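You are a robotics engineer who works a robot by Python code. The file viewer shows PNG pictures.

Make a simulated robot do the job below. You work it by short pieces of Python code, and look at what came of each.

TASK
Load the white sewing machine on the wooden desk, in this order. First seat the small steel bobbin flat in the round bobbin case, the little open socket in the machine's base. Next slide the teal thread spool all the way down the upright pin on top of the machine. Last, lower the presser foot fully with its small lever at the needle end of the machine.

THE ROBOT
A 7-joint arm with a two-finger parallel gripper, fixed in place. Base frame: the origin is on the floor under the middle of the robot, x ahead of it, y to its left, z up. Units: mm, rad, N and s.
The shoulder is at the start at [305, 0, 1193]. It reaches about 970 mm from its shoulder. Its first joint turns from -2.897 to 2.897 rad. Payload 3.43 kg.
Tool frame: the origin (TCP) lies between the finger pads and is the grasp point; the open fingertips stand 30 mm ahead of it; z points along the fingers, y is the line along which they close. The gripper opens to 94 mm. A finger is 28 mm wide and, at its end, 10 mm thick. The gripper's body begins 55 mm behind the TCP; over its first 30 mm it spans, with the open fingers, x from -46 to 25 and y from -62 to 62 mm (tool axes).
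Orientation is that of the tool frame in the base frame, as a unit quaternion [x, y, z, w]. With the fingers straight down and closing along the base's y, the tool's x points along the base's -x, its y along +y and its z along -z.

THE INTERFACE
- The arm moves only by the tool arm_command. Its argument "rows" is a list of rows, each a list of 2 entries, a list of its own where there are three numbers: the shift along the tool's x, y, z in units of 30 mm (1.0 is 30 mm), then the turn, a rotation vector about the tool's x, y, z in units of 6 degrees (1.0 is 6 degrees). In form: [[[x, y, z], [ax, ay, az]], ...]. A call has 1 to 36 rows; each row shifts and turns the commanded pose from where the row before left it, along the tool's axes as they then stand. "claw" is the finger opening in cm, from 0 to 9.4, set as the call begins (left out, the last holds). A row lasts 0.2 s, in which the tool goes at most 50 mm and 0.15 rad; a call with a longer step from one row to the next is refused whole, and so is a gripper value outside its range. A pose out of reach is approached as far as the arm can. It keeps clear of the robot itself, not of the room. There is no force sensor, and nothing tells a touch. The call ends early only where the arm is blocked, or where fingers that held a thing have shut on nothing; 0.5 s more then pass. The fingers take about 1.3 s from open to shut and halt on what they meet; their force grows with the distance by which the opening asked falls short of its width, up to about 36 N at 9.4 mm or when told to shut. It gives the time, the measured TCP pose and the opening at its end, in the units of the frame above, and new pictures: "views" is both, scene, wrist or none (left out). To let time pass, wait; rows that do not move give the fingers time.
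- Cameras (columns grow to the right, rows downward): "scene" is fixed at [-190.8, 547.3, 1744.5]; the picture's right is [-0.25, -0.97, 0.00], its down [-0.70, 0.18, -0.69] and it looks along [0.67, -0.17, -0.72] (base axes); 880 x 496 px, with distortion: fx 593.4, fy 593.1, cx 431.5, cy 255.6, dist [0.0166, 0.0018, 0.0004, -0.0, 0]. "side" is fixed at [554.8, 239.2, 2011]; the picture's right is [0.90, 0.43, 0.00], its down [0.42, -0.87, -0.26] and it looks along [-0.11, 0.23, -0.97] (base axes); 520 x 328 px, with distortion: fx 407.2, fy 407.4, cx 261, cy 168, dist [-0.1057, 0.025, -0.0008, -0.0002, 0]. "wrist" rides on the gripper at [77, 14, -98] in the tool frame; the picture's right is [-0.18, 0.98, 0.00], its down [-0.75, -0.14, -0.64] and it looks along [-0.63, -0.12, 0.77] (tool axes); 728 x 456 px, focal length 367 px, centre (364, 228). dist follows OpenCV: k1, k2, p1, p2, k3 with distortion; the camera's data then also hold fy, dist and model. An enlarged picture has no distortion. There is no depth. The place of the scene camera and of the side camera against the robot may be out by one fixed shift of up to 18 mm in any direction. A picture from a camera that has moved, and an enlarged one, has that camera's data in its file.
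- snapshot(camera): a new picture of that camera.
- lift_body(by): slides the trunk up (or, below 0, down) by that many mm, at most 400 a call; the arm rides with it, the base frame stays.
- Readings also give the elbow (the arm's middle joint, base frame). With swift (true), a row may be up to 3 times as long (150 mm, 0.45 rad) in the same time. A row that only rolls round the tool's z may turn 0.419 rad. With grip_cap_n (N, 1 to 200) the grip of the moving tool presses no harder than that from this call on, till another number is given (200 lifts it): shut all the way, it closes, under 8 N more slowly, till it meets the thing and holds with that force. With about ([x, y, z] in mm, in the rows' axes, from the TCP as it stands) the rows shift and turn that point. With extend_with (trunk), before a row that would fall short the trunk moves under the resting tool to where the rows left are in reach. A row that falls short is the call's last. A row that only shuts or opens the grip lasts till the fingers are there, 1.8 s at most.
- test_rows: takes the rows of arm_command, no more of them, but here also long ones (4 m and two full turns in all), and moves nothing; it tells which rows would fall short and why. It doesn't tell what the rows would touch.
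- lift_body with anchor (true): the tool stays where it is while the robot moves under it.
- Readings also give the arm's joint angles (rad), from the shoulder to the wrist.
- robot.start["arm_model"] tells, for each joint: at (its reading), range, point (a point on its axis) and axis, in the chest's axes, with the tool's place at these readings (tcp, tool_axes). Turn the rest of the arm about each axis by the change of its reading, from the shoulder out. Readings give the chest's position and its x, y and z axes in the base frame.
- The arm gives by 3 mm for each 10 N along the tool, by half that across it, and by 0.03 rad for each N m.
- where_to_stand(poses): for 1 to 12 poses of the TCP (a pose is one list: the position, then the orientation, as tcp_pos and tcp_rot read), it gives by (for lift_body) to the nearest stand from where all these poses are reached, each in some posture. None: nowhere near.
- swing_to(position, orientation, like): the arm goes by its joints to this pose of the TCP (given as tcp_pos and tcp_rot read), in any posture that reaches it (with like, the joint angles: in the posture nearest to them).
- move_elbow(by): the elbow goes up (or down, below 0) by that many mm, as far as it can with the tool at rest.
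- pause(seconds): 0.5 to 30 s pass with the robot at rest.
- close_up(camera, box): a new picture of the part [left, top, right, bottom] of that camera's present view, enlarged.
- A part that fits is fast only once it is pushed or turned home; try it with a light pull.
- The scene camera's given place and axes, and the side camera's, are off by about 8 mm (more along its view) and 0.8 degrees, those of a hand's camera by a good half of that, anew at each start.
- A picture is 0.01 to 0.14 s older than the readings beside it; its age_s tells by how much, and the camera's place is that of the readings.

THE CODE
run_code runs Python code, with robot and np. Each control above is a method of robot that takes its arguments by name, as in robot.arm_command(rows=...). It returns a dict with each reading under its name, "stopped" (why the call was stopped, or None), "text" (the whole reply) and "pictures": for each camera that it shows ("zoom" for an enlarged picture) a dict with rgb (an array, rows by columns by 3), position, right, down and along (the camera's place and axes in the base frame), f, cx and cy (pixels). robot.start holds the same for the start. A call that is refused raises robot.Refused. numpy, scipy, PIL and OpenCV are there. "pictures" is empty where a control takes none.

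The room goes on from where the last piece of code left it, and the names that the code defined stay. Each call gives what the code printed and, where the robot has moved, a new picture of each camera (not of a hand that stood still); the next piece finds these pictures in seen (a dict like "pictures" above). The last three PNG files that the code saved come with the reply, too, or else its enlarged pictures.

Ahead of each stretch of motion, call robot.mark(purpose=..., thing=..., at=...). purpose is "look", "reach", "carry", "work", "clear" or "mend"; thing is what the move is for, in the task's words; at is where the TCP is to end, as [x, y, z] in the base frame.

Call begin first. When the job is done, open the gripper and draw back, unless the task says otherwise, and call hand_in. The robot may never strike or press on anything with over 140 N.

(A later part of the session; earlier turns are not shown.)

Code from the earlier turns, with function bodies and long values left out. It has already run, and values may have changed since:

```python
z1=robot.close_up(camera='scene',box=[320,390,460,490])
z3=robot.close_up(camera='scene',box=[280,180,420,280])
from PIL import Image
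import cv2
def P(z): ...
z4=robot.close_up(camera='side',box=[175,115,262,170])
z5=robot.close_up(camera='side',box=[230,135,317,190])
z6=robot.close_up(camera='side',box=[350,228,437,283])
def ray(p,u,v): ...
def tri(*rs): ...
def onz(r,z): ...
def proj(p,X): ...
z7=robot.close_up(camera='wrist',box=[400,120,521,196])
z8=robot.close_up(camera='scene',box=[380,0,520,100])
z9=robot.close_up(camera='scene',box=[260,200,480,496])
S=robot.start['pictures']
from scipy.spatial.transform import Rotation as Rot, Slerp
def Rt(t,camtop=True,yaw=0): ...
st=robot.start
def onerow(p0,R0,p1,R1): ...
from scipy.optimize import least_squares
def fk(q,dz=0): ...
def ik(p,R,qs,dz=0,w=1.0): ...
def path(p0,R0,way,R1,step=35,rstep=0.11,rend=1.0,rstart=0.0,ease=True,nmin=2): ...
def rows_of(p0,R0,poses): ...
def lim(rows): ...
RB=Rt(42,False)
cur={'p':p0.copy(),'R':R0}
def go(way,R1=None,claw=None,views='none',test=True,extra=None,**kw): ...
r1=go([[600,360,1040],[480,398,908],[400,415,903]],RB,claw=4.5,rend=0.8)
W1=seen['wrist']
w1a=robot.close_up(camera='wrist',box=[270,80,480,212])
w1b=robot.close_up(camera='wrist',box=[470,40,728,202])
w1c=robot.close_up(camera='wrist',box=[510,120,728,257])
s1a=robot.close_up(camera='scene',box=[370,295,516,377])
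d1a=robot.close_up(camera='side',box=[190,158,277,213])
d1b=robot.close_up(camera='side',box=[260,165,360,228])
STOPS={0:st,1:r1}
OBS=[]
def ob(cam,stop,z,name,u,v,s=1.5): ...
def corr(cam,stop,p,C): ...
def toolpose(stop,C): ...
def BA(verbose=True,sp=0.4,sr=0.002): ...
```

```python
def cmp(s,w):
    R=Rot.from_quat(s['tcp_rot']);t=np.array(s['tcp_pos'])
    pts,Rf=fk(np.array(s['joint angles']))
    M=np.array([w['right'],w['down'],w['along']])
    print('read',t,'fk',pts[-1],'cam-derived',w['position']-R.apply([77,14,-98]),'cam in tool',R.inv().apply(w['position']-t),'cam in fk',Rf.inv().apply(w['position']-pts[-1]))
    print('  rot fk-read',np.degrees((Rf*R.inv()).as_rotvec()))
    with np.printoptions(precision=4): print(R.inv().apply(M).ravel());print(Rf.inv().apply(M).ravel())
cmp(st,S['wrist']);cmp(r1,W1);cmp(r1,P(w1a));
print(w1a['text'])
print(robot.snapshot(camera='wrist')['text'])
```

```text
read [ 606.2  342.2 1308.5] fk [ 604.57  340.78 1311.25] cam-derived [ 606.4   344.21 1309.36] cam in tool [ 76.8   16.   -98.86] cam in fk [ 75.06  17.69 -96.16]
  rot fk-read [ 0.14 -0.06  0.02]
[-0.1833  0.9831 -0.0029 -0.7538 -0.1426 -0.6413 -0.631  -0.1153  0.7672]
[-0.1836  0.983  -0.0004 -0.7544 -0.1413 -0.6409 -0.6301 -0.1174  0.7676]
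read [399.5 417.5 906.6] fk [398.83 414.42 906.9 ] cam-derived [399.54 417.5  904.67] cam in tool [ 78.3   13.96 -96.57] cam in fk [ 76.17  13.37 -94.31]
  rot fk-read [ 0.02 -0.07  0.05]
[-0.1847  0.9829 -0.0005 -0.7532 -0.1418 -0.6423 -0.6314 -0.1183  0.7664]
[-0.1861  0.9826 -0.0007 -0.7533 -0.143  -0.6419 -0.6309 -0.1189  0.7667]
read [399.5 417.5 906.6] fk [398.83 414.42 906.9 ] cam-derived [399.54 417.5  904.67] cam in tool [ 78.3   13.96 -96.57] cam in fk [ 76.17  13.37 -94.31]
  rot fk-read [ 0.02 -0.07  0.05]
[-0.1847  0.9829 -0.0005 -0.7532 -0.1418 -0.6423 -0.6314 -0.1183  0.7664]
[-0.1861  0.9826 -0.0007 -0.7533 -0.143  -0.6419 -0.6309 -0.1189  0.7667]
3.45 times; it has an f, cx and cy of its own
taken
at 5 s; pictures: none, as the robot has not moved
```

```python
Mw=np.array([[-0.184,0.983,0.0],[-0.7538,-0.1412,-0.6418],[-0.6309,-0.1181,0.7669]]);U,_,Vt=np.linalg.svd(Mw);Mw=U@Vt
OW=np.array([77,14.4,-98.])
def mkstop(s,w):
    R=Rot.from_quat(s['tcp_rot']);M=np.array([w['right'],w['down'],w['along']])
    Rc=Rot.from_matrix(M.T@Mw); Rf=fk(np.array(s['joint angles']))[1]
    Rm=Rot.concatenate([R,Rc,Rf]).mean()
    t=(np.array(s['tcp_pos'])+w['position']-Rm.apply(OW))/2
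    return {'tcp_pos':t,'tcp_rot':Rm.as_quat(),'opening':s['opening']}
STOPS={0:mkstop(st,S['wrist']),1:mkstop(r1,W1)}
def corr(cam,stop,p,C):
    q=dict(p)
    if cam=='wrist':
        t,R=toolpose(stop,C);c=C['wrist']
        o=t+R.apply(OW+c[:3]);M=R.apply(Rot.from_rotvec(c[3:]).apply(Mw))
    else:
        M=np.array([p['right'],p['down'],p['along']],float)
        c=C[cam]; o=p['position']+c[:3]+C['shift']; M=Rot.from_rotvec(c[3:]).apply(M)
    q['position']=o;q['right'],q['down'],q['along']=M
    return q
C=BA(sp=1.0,sr=0.0015)
def cr(cam,stop,z,u,v): return ray(corr(cam,stop,P(z) if 'pictures' in z else z,C),u,v)
print('dial',tri(cr('scene',0,z9,495,293),cr('side',0,z4,358/2,345/2)))
print('headcorner',tri(cr('scene',0,z1,480,185),cr('side',0,z4,150,170)))
```

```text
shift [ 6.57  6.91 -6.15] [5.12 5.45 5.13]
scene [ 1.22  2.68 -2.99  0.12  0.04  0.49] [5.07 4.8  4.74]
side [ 1.04 -0.26  0.78  0.21 -0.13  0.51] [5.23 4.79 4.73]
wrist [ 0.61 -3.6   3.94  0.05  0.31  0.18] [0.66 0.62 1.24]
fing [13.48  0.76 29.41] [0.31 0.22 0.97]
0 [-0.1   0.1   0.16  0.01  0.02  0.  ] [0.97 0.9  0.98]
1 [ 0.04 -0.17 -0.1   0.   -0.01 -0.02] [0.97 0.9  0.98]
bob [245.3  491.41 852.11] [1.27 1.4  1.45]
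knob [207.68 538.39 898.03] [1.43 1.55 1.54]
led [574.8  475.   855.03] [1.46 1.63 1.65]
pinbase [ 530.65  550.7  1044.2 ] [1.6  1.16 1.86]
pintop [ 530.16  550.45 1090.37] [1.57 1.05 1.65]
pl1 [245.63 581.45 840.86] [1.39 1.52 1.56]
pl2 [245.36 521.28 840.77] [1.3  1.44 1.49]
pl3 [325.44 520.97 840.59] [1.19 1.43 1.44]
ring [395.07 484.65 851.57] [1.04 1.28 1.39]
spool [887.09 467.56 831.67] [3.17 2.23 4.3 ]
dial (array([286.48, 484.78, 997.25]), [0.4, 0.4])
headcorner (array([250.7 , 501.31, 912.4 ]), [1.9, 1.9])
at 5 s; pictures: none, as the robot has not moved
```

```python
robot.mark(purpose='reach',thing='small steel bobbin',at=[245,482,876])
r2=go([[295,432,904],[245.3,464,896]],step=30)
w2a=robot.close_up(camera='wrist',box=[280,80,480,206])
s2a=robot.close_up(camera='scene',box=[340,395,486,477])
d2a=robot.close_up(camera='side',box=[170,130,257,185])
```

```text
clock: 6.8
tcp_pos: [245.5, 465.7, 897.9]
tcp_rot: [-0.659, 0.66, 0.253, 0.255]
opening: 44.9
joint angles: [-0.532, 0.93, -1.714, 2.367, 0.309, -1.646, 1.117]
elbow: [560.8, 193.2, 949.1]
joints allow a turn about the tool's z of: [2.793, -1.396]
trunk travel left (down, up): [-308.0, 182.0]
chest position: [305.9, 1.4, 1190.7]
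chest axes: [[1.0, -0.0002, -0.0012], [0.0002, 1.0, -0.0009], [0.0012, 0.0009, 1.0]]
stopped None err [0.2 1.7 1.9] [ 0.13 -0.12 -0.13]
at 7 s; pictures: scene, wrist, side, 035_zoom.png, 036_zoom.png, 037_zoom.png
```

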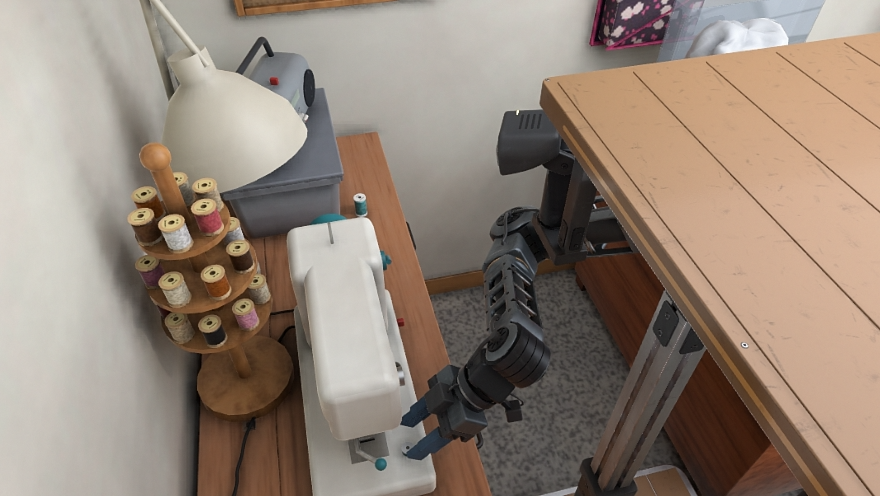

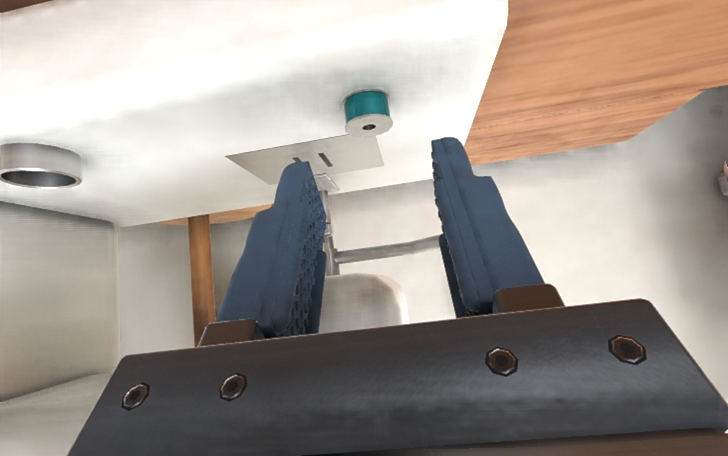

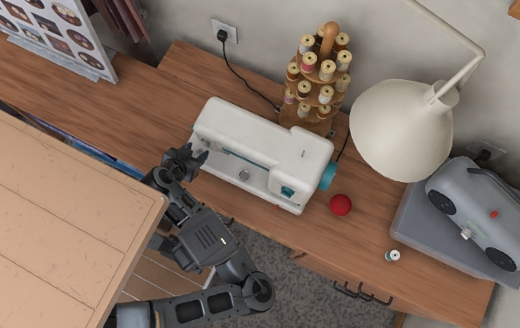

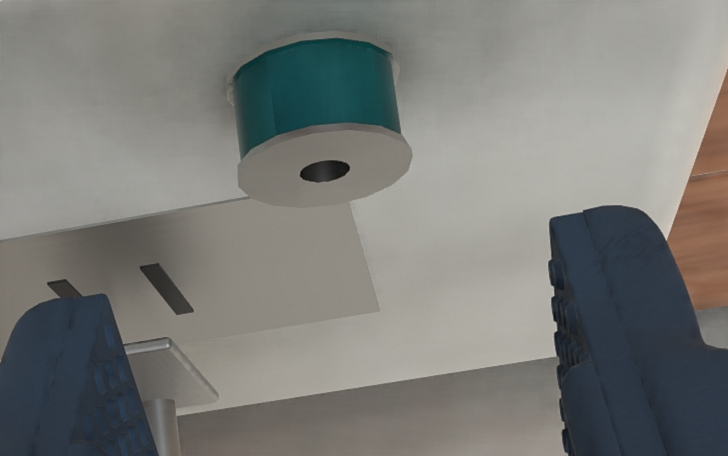

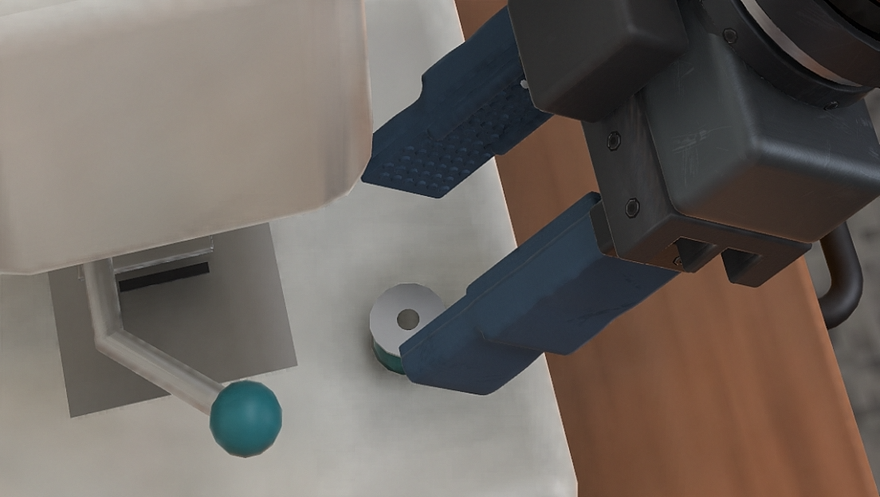

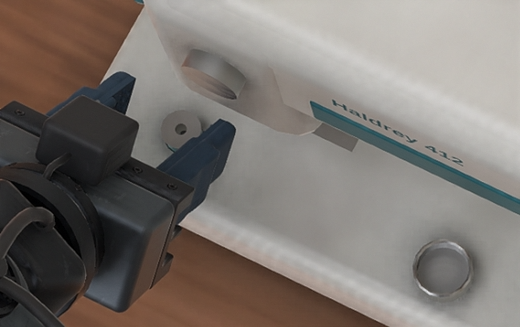

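```python
W2=seen['wrist'];STOPS[2]=mkstop(r2,W2)
w2b=robot.close_up(camera='wrist',box=[0,90,250,247])
w2c=robot.close_up(camera='wrist',box=[270,160,500,304])
```

```text
at 7 s; pictures: 039_zoom.png, 040_zoom.png
```

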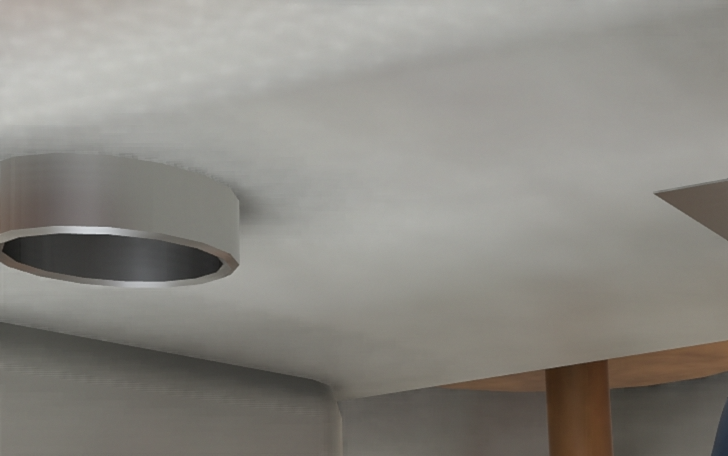

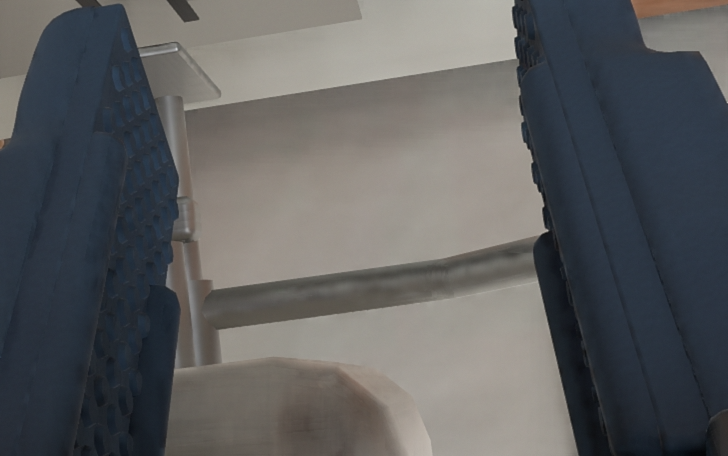

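```python
ob('wrist',2,w2a,'bob',325,171);ob('wrist',2,w2a,'pl1',379,311);ob('wrist',2,w2b,'pl3',654,193);ob('wrist',2,w2b,'ring',115,258,3)
ob('wrist',2,w2a,('F',1,-1),106,294,3);ob('wrist',2,w2a,('F',1,1),551,218,3)
ob('wrist',2,w2c,('F',-1,-1),179,178,4)
ob('scene',2,s2a,('F',-1,-1),362,181,2);ob('scene',2,s2a,('F',1,-1),440,199,2)
ob('scene',2,s2a,'bob',408,319,1);ob('scene',2,s2a,'pl2',297,365,1);ob('scene',2,s2a,'pl1',70,417,1);ob('scene',2,s2a,'knob',246,418.5,1)
ob('side',2,d2a,('F',-1,1),135,78);ob('side',2,d2a,('F',-1,-1),219,119);ob('side',2,d2a,'bob',180.5,129,1);ob('side',2,d2a,'ring',443.5,267.5,1);ob('side',2,d2a,'pl3',352.5,152,1)
C=BA(sp=1.0,sr=0.0015)
for k in STOPS: print(k,toolpose(k,C)[0],np.degrees((toolpose(k,C)[1]*RB.inv()).as_rotvec()))
def circ(c,r,n=48): 
    a=np.linspace(0,2*np.pi,n,endpoint=False);return np.array(c)+np.c_[r*np.cos(a),r*np.sin(a),0*a]
def overlay(cam,stop,z,sets,fn,sc=1.5):
    p=P(z) if 'pictures' in z else z;q=corr(cam,stop,p,C)
    im=cv2.resize(np.ascontiguousarray(p['rgb']),None,fx=sc,fy=sc,interpolation=cv2.INTER_CUBIC)
    for pts,col in sets:
        for X in pts:
            u=proj(q,X)*sc; cv2.circle(im,(int(round(u[0])),int(round(u[1]))),1,col,-1)
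    Image.fromarray(im).save(fn)
zb=np.mean([C[k][2] for k in('pl1','pl2','pl3')])-0.4
overlay('wrist',2,w2a,[(circ(C['bob'],10.25),(255,0,0)),(circ([*C['bob'][:2],zb],10.25),(0,0,255))],'o1.png')
overlay('wrist',1,w1a,[(circ(C['ring'],12.5),(255,0,0)),(circ(C['ring'],14.5),(0,255,0)),(circ([*C['ring'][:2],zb],14.5),(0,0,255))],'o2.png')
overlay('wrist',2,w2b,[(circ(C['ring'],12.5),(255,0,0)),(circ(C['ring'],14.5),(0,255,0)),(circ([*C['ring'][:2],zb],14.5),(0,0,255))],'o3.png')
```

```text
shift [ 7.38  5.87 -6.53] [4.97 5.18 4.87]
scene [ 1.28  2.09 -2.63  0.13  0.07  0.58] [4.95 4.62 4.62]
side [ 1.22 -0.03  0.34  0.25 -0.09  0.59] [5.14 4.66 4.59]
wrist [ 0.61 -3.82  3.78  0.02  0.35  0.14] [0.58 0.53 1.1 ]
fing [13.48  0.77 29.43] [0.2  0.16 0.95]
0 [-0.09  0.1   0.15  0.01  0.02  0.  ] [0.97 0.86 0.97]
1 [ 0.06 -0.53  0.12  0.   -0.02 -0.01] [0.71 0.73 0.74]
2 [-0.03  0.37 -0.21 -0.    0.01 -0.01] [0.78 0.77 0.75]
bob [245.42 490.65 852.27] [0.79 1.   1.08]
knob [207.71 537.55 898.16] [0.95 1.1  1.23]
led [574.78 474.64 855.32] [1.35 1.52 1.51]
pinbase [ 530.51  550.34 1044.25] [1.45 1.03 1.8 ]
pintop [ 530.07  550.08 1090.37] [1.4  0.9  1.58]
pl1 [245.62 580.61 840.92] [0.89 1.08 1.16]
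pl2 [245.4  520.63 840.94] [0.84 1.03 1.14]
pl3 [325.34 520.75 840.73] [0.78 1.05 1.11]
ring [395.22 484.54 851.65] [0.76 1.02 1.13]
spool [886.65 467.89 831.66] [2.92 2.1  3.96]
0 [ 606.23  343.2  1309.08] [-32.94  32.75 -85.6 ]
1 [399.77 416.97 905.78] [ 0.38 -0.07 -0.1 ]
2 [245.68 466.78 898.45] [ 0.18 -0.1  -0.14]
at 7 s; pictures: o1.png, o2.png, o3.png
```

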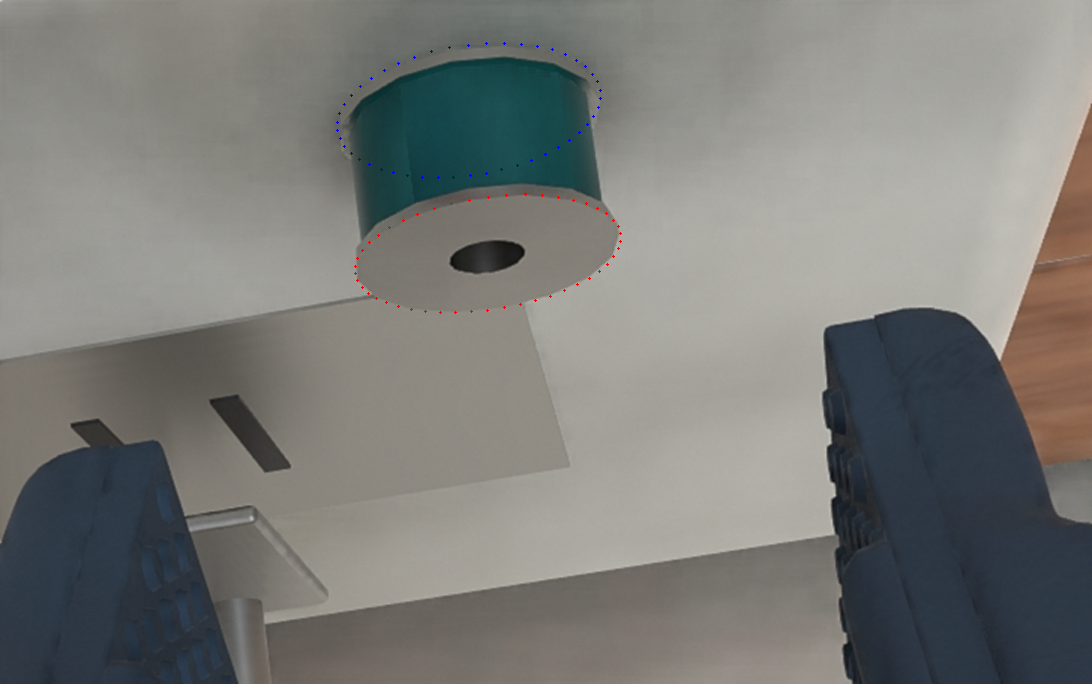

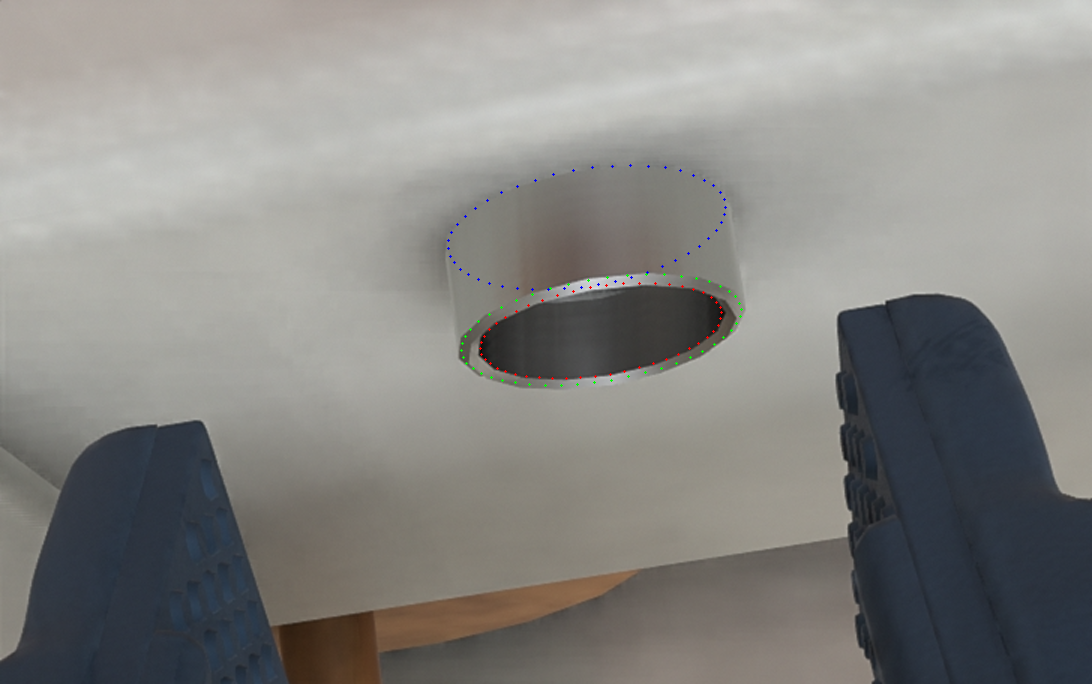

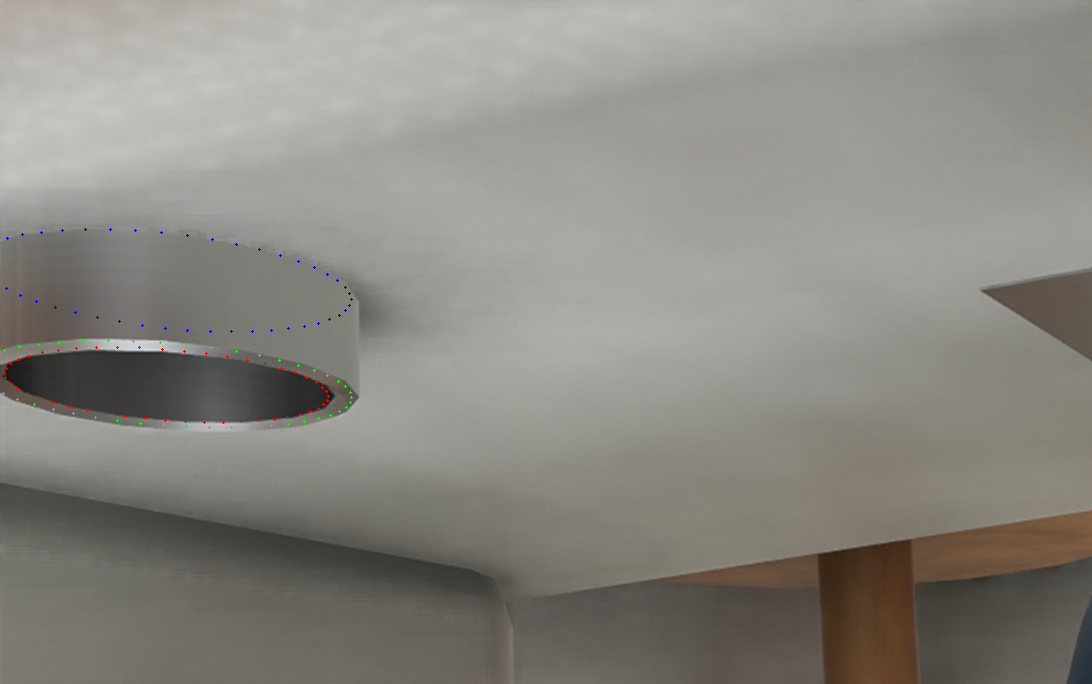

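```python
t,R=toolpose(2,C); corner=t+R.apply([C['fing'][0],0,C['fing'][2]])
delta=C['bob']+[0,-0.4,-7.0]-corner; print(delta)
r3=go([cur['p']+delta],claw=3.2,step=10)
w3a=robot.close_up(camera='wrist',box=[280,90,480,216])
s3a=robot.close_up(camera='scene',box=[340,395,486,477])
```

```text
[ -0.33  13.7  -22.31]
clock: 7.8
tcp_pos: [243.8, 478.7, 876.1]
tcp_rot: [-0.659, 0.661, 0.253, 0.254]
opening: 32.1
joint angles: [-0.527, 0.911, -1.74, 2.302, 0.279, -1.581, 1.101]
elbow: [558.2, 189.2, 939.2]
joints allow a turn about the tool's z of: [2.793, -0.873]
trunk travel left (down, up): [-308.0, 182.0]
chest position: [305.9, 1.5, 1190.7]
chest axes: [[1.0, 0.0, -0.0012], [0.0, 1.0, -0.0009], [0.0012, 0.0009, 1.0]]
stopped None err [-1.17  1.    2.41] [ 0.02 -0.02 -0.18]
at 8 s; pictures: scene, wrist, side, 043_zoom.png, 044_zoom.png
```

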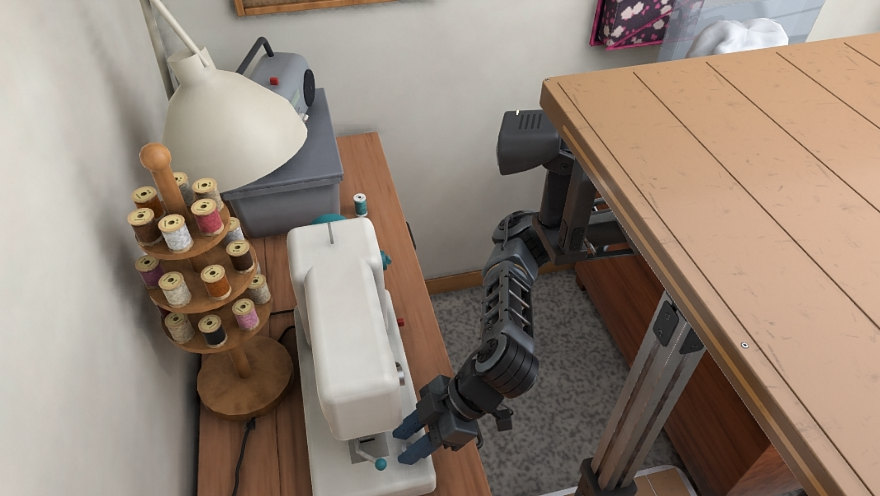

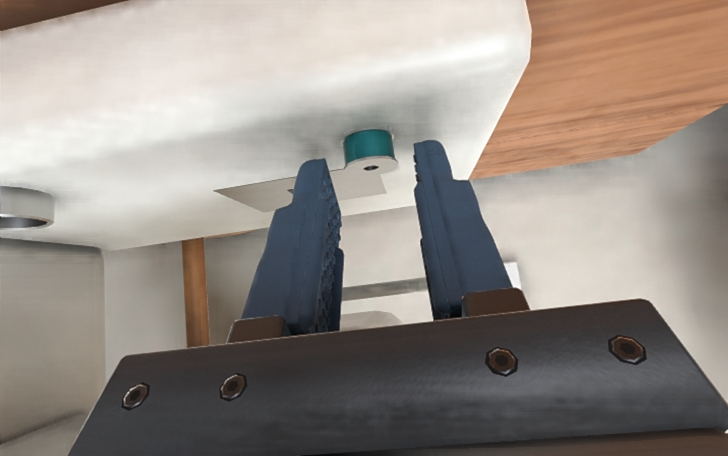

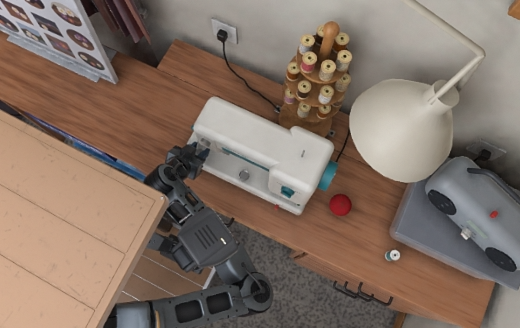

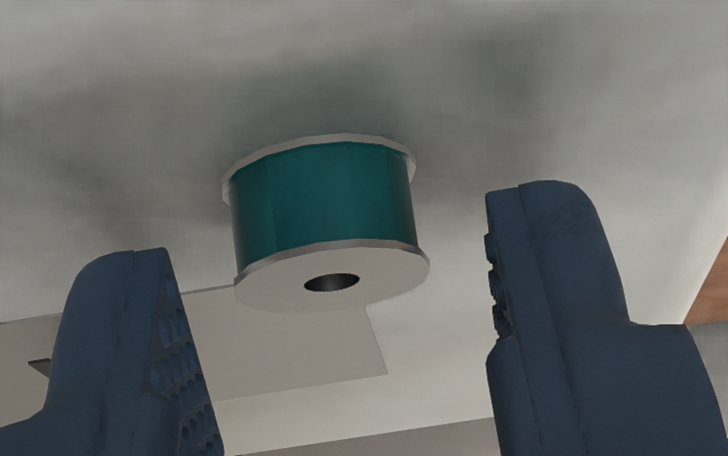

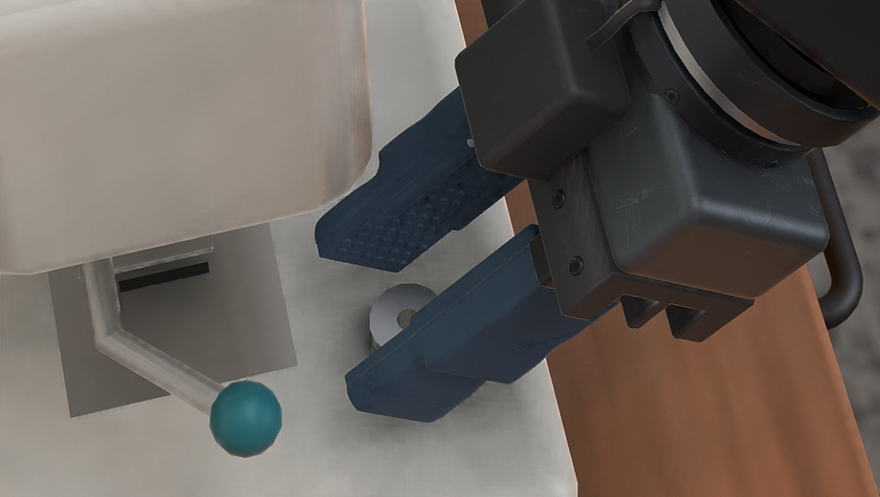

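```python
W3=seen['wrist'];STOPS[3]=mkstop(r3,W3)
ob('wrist',3,w3a,'bob',331.5,282);ob('wrist',3,w3a,'pl1',387,374);ob('wrist',3,W3,'pl3',214,189.5,1)
ob('wrist',3,w3a,('F',1,-1),166,247,3);ob('wrist',3,w3a,('F',1,1),486,192,3)
ob('scene',3,s3a,('F',-1,-1),320,255,2);ob('scene',3,s3a,('F',1,-1),397,273,2)
C=BA(False,sp=1.0,sr=0.0015)
t,R=toolpose(3,C); corner=t+R.apply([C['fing'][0],0,C['fing'][2]]); e=corner-C['bob'];print(t,t-cur['p'],e, 'bob in tool',R.inv().apply(C['bob']-t))
if abs(e[0])<1.5 and abs(e[1])<1.8 and -8.2<e[2]<-5.8:
    r4=robot.arm_command(rows=[[[0,0,0],[0,0,0]]],claw=0,grip_cap_n=12,views='none');print(r4['text'])
    w4a=robot.close_up(camera='wrist',box=[280,90,480,216])
    s4a=robot.close_up(camera='scene',box=[340,395,486,477])
```

```text
[244.98 480.24 876.44] [0.01 2.54 2.75] [-0.01 -0.56 -6.46] bob in tool [ 8.75 -0.02 25.02]
clock: 9.5
tcp_pos: [244.2, 478.4, 876.2]
tcp_rot: [-0.659, 0.661, 0.256, 0.253]
opening: 19.7
joint angles: [-0.522, 0.909, -1.742, 2.304, 0.276, -1.578, 1.101]
elbow: [558.8, 188.4, 940.9]
joints allow a turn about the tool's z of: [2.793, -0.873]
trunk travel left (down, up): [-308.0, 182.0]
chest position: [305.8, 1.4, 1190.7]
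chest axes: [[1.0, 0.0, -0.0012], [0.0, 1.0, -0.0009], [0.0012, 0.0009, 1.0]]
at 10 s; pictures: scene, wrist, side, 047_zoom.png, 048_zoom.png
```

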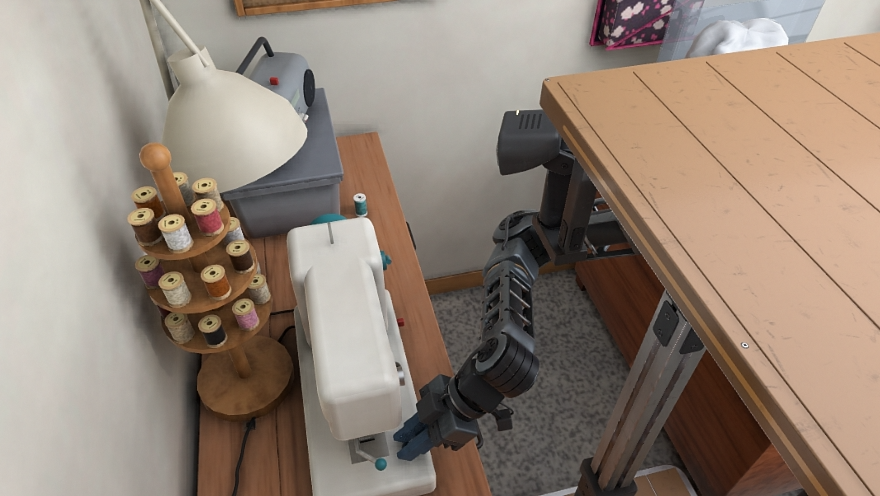

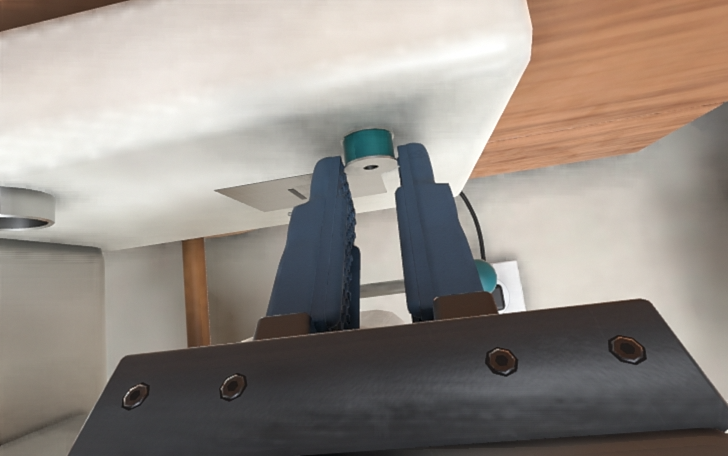

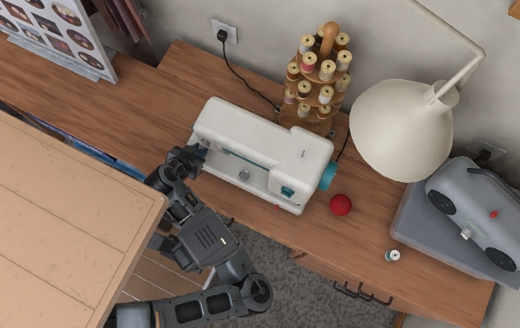

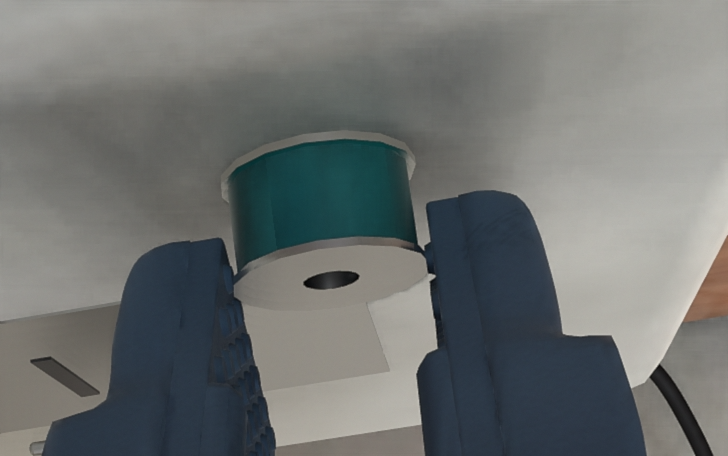

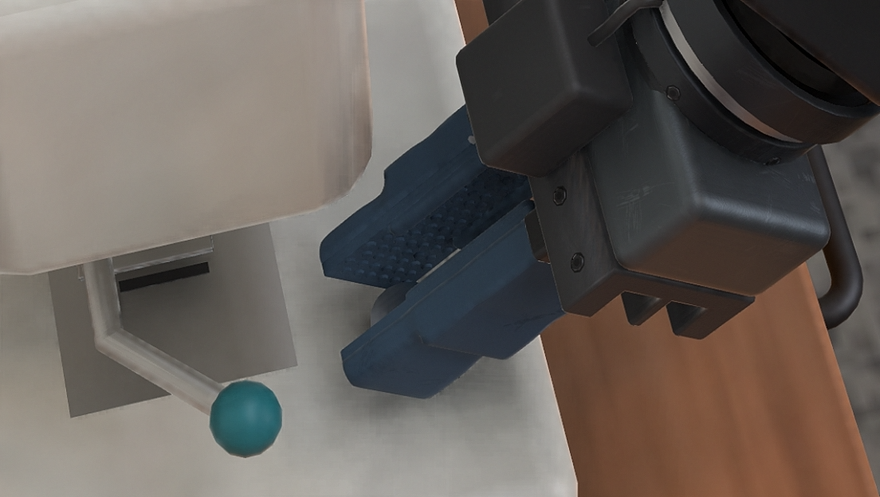

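```python
d=C['ring']-C['bob']; g=cur['p'].copy()
tgt=g+[d[0],d[1],15.5]
robot.mark(purpose='carry',thing='small steel bobbin',at=[395,474,883])
r5=go([g+[1,-2,12],g+[30,-8,22],g+[120,-7,22],tgt],step=20)
w5a=robot.close_up(camera='wrist',box=[270,70,470,196])
s5a=robot.close_up(camera='scene',box=[340,315,486,397])
d5a=robot.close_up(camera='side',box=[200,148,287,203])
```

```text
clock: 12.0
tcp_pos: [394.5, 472.7, 892.5]
tcp_rot: [-0.658, 0.661, 0.256, 0.254]
opening: 19.9
joint angles: [-0.127, 1.038, -1.756, 2.327, 0.497, -1.319, 0.88]
elbow: [641.0, 82.7, 982.2]
joints allow a turn about the tool's z of: [2.967, -2.793]
trunk travel left (down, up): [-308.0, 182.0]
chest position: [306.8, 0.4, 1192.3]
chest axes: [[1.0, -0.0001, -0.0014], [0.0001, 1.0, -0.0007], [0.0014, 0.0007, 1.0]]
stopped None err [-0.4   0.98  3.31] [ 0.28  0.24 -0.17]
at 12 s; pictures: scene, wrist, side, 052_zoom.png, 053_zoom.png, 054_zoom.png
```

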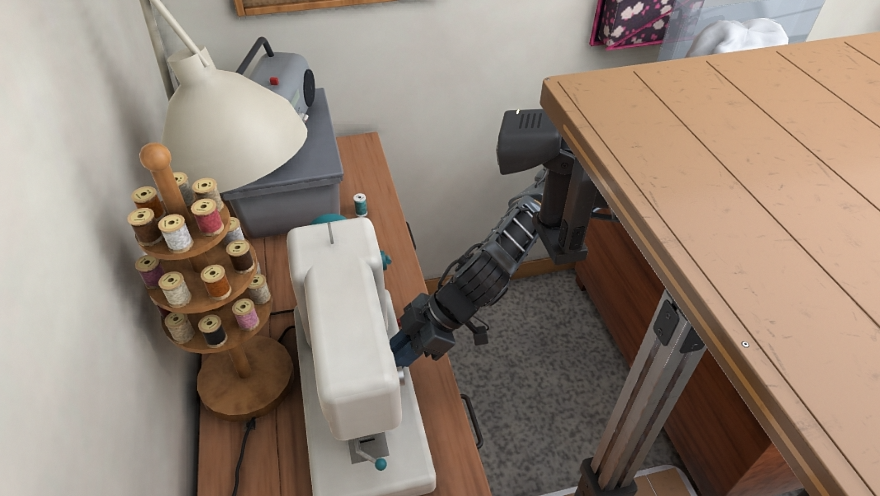

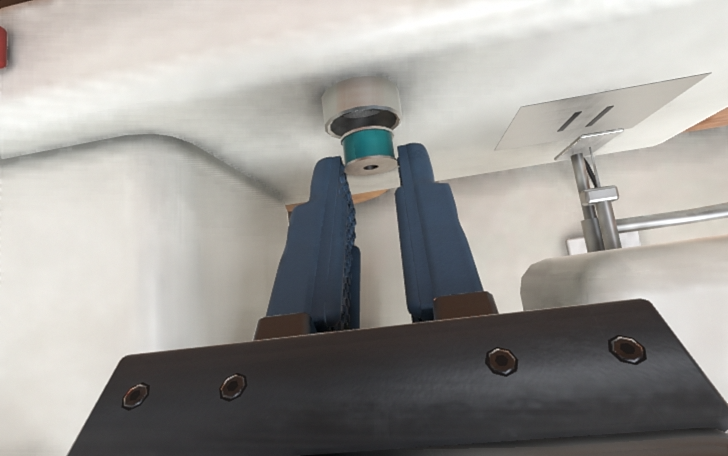

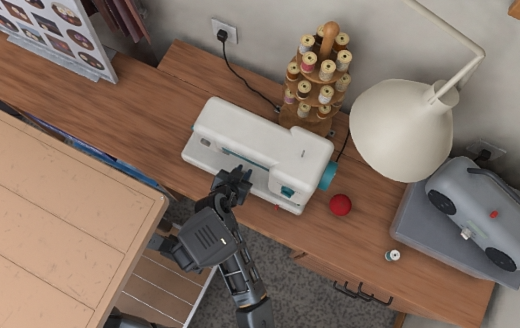

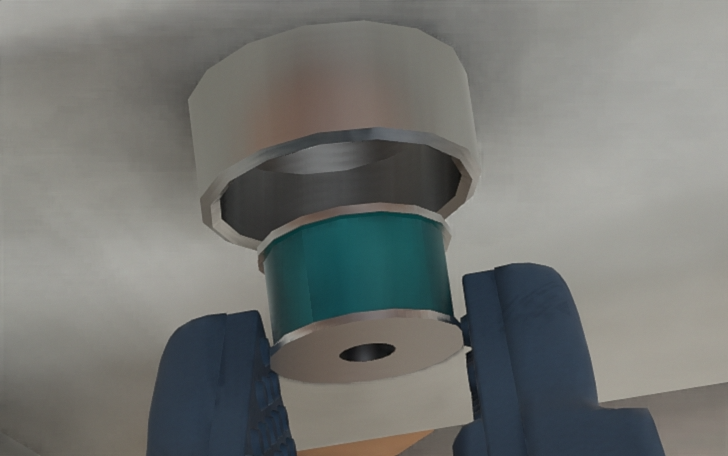

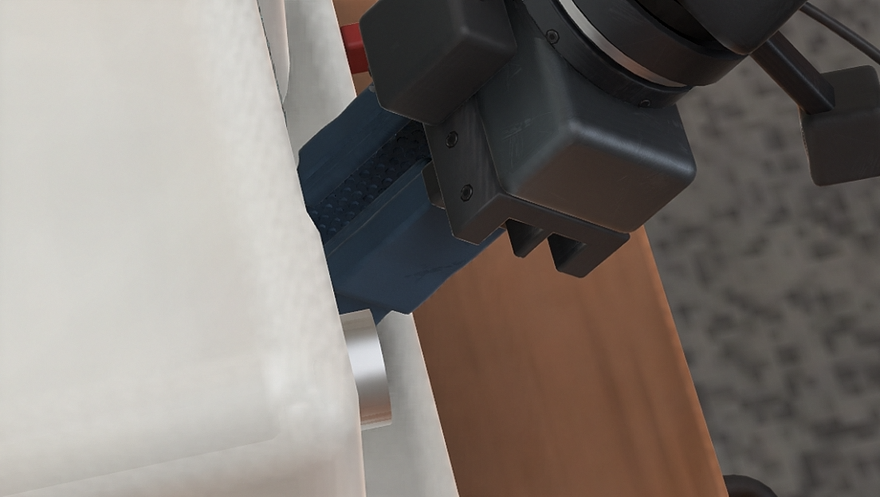

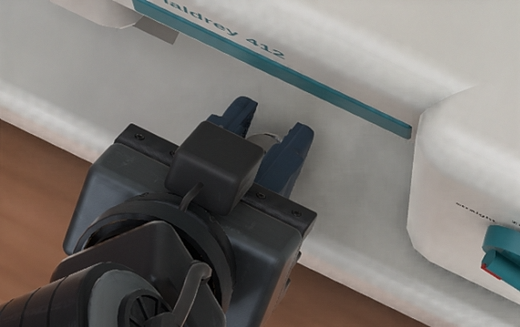

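```python
W5=seen['wrist'];STOPS[5]=mkstop(r5,W5)
w5b=robot.close_up(camera='wrist',box=[480,50,728,205])
ob('wrist',5,W5,'pl2',711,73,0.7);ob('wrist',5,W5,'pl3',521,106,0.7);ob('wrist',5,w5a,'ring',341,194,4)
ob('side',5,d5a,('F',-1,1),257,103);ob('side',5,d5a,('F',-1,-1),298,122)
for k,z,a,b in ((1,s1a,(471,178),(489,230)),(2,s2a,(614,140),(632,207)),(3,s3a,(558,198),(576,265)),(5,s5a,(451,139),(466,192))):
    ob('scene',k,z,'T_s1',*a,1.2);ob('scene',k,z,'T_s2',*b,1.2)
BT=toolpose(3,C)[1].inv().apply(C['bob']-toolpose(3,C)[0])
C=BA(sp=1.0,sr=0.0015)
BT=toolpose(3,C)[1].inv().apply(C['bob']-toolpose(3,C)[0])
t,R=toolpose(5,C); corner=t+R.apply([C['fing'][0],0,C['fing'][2]]); b=t+R.apply(BT)
print('off',t-cur['p'],'bob-ring',b-C['ring'],'corner-ring',corner-C['ring'])
overlay('wrist',5,w5a,[(circ(C['ring'],12.5),(255,0,0)),(circ(C['ring'],14.8),(0,255,0)),(circ(b,10.25),(0,0,255)),(circ(b-[0,0,11.7],10.25),(255,255,0))],'o1.png')
```

```text
shift [ 7.13  5.35 -5.96] [4.87 5.05 4.73]
scene [ 0.65  1.89 -2.76  0.15  0.07  0.64] [4.86 4.54 4.58]
side [ 1.79 -0.01  0.64  0.28 -0.08  0.64] [5.11 4.61 4.54]
wrist [ 0.73 -3.94  3.54 -0.02  0.36  0.12] [0.54 0.49 1.06]
fing [13.5   0.8  29.44] [0.18 0.13 0.93]
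0 [-0.03  0.13  0.15  0.    0.01 -0.  ] [0.96 0.84 0.96]
1 [-0.09 -0.56 -0.36  0.01 -0.01 -0.02] [0.56 0.56 0.58]
2 [-0.39  0.43 -0.65 -0.01  0.04 -0.01] [0.59 0.58 0.57]
3 [ 0.63  0.26  0.36  0.   -0.01 -0.02] [0.6  0.58 0.59]
5 [-0.17 -0.32  0.55 -0.   -0.01  0.03] [0.55 0.56 0.59]
T_s1 [-23.74  20.7  -63.91] [2.21 1.75 2.08]
T_s2 [-24.11  38.75 -64.3 ] [2.19 1.67 2.07]
bob [245.05 490.61 851.84] [0.59 0.86 0.93]
knob [207.26 537.52 897.8 ] [0.76 0.95 1.1 ]
led [574.92 474.78 854.73] [1.24 1.44 1.39]
pinbase [ 530.44  550.59 1043.97] [1.33 0.96 1.74]
pintop [ 529.99  550.31 1090.14] [1.26 0.83 1.52]
pl1 [245.2  580.68 840.44] [0.68 0.93 0.98]
pl2 [245.04 520.69 840.55] [0.63 0.88 0.96]
pl3 [324.93 520.88 840.09] [0.57 0.91 0.95]
ring [395.01 484.64 851.06] [0.58 0.9  0.98]
spool [887.09 468.46 831.1 ] [2.67 1.93 3.62]
off [-0.52  1.54  4.29] bob-ring [-0.7  -1.11 18.04] corner-ring [-0.74 -1.58 11.55]
at 12 s; pictures: o1.png
```

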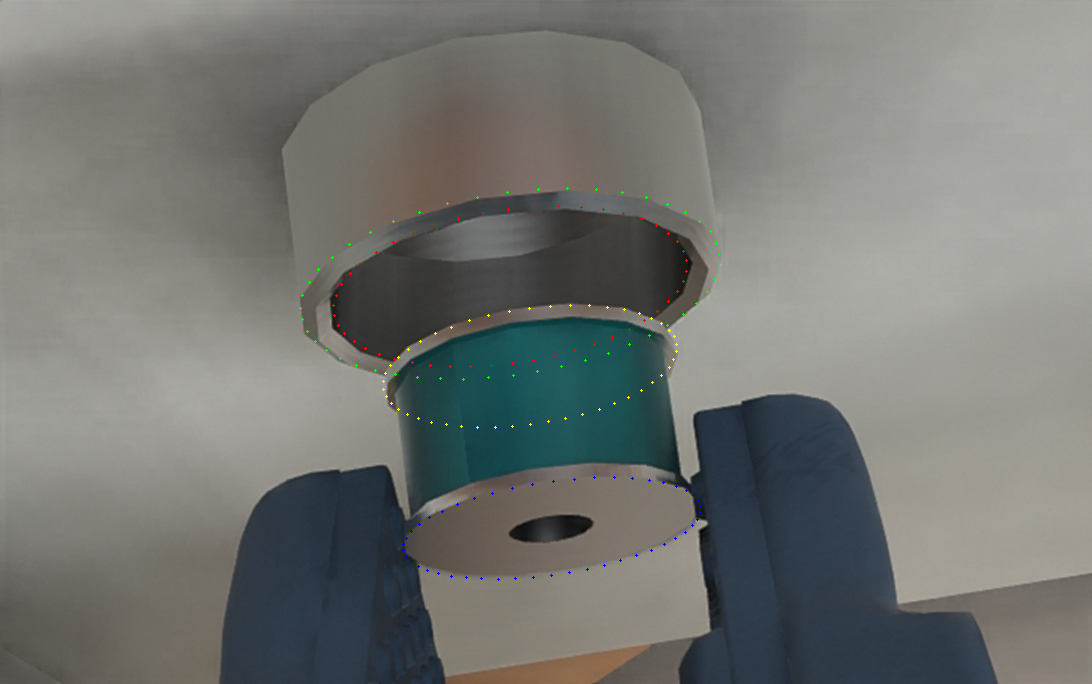

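```python
r6=go([cur['p']+[0.6,0.9,-4],cur['p']+[0.7,1.0,-11.0]],step=4)
w6a=robot.close_up(camera='wrist',box=[270,70,470,196])
s6a=robot.close_up(camera='scene',box=[340,315,486,397])
d6a=robot.close_up(camera='side',box=[200,148,287,203])
```

```text
clock: 13.1
tcp_pos: [393.9, 473.3, 882.6]
tcp_rot: [-0.658, 0.661, 0.256, 0.254]
opening: 19.8
joint angles: [-0.119, 1.023, -1.777, 2.311, 0.475, -1.3, 0.871]
elbow: [639.3, 77.5, 977.7]
joints allow a turn about the tool's z of: [2.967, -2.793]
trunk travel left (down, up): [-308.0, 182.0]
chest position: [306.7, 0.3, 1192.2]
chest axes: [[1.0, 0.0, -0.0014], [0.0, 1.0, -0.0006], [0.0014, 0.0006, 1.0]]
stopped None err [-1.7   0.58  4.41] [ 0.28  0.24 -0.17]
at 13 s; pictures: scene, wrist, side, 059_zoom.png, 060_zoom.png, 061_zoom.png
```

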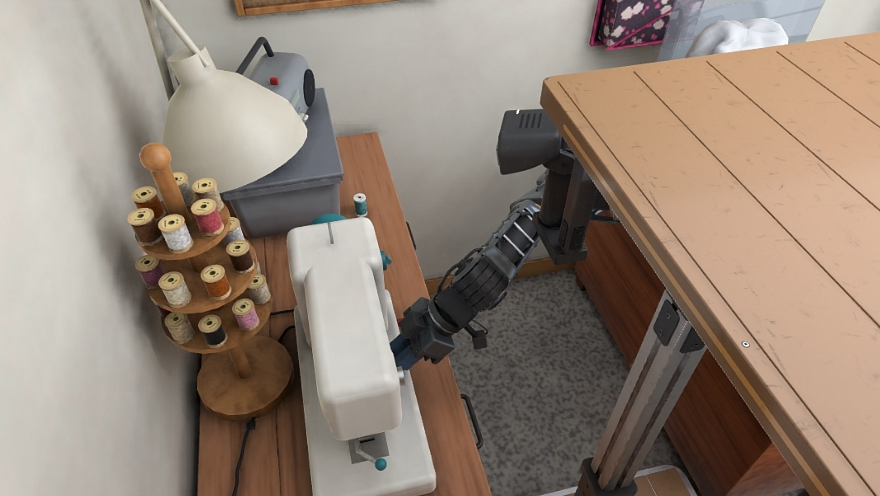

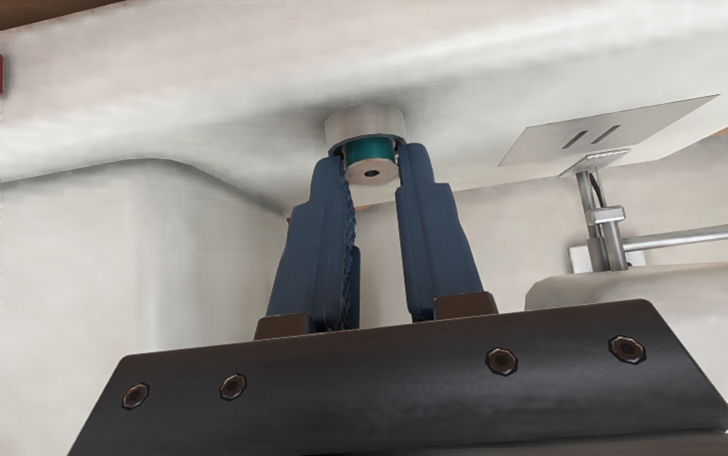

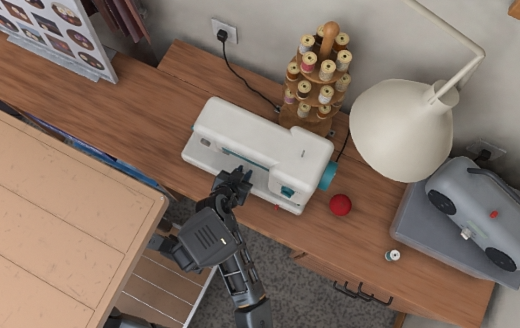

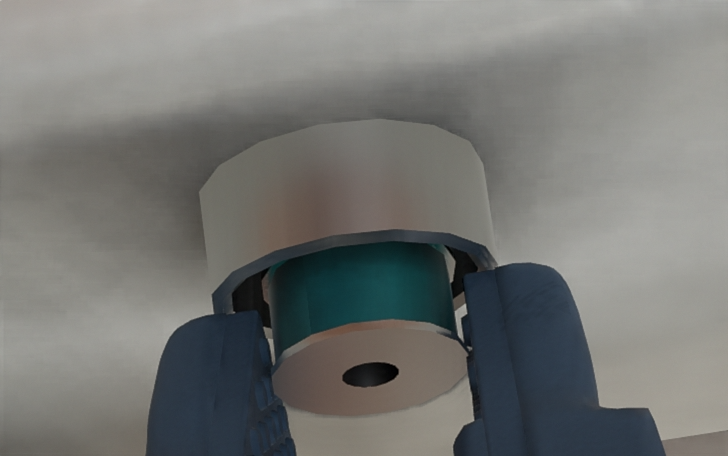

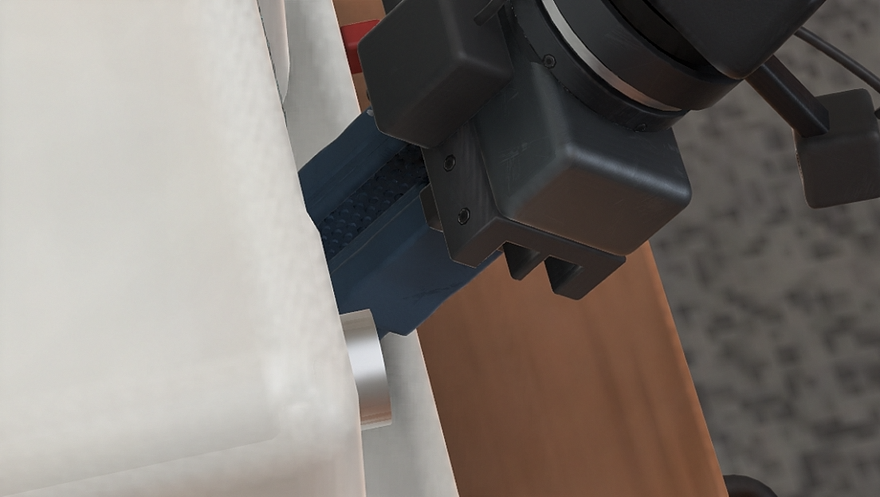

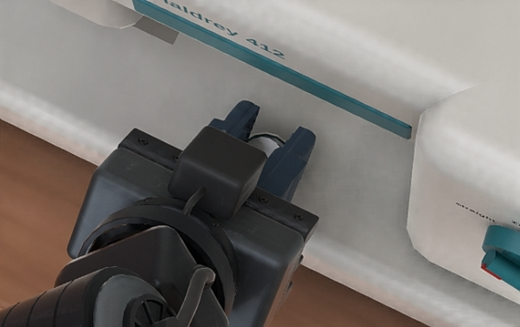

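```python
W6=seen['wrist'];STOPS[6]=mkstop(r6,W6)
w6b=robot.close_up(camera='wrist',box=[305,110,435,192])
w6c=robot.close_up(camera='wrist',box=[480,70,728,225])
d6b=robot.close_up(camera='side',box=[222,161,266,189])
o,dd=cr('wrist',5,w5a,335,173); s=(C['ring'][1]+12.5-o[1])/dd[1]; print('floor',o+s*dd)
```

```text
floor [396.31 497.14 842.58]
at 13 s; pictures: 063_zoom.png, 064_zoom.png, 065_zoom.png
```

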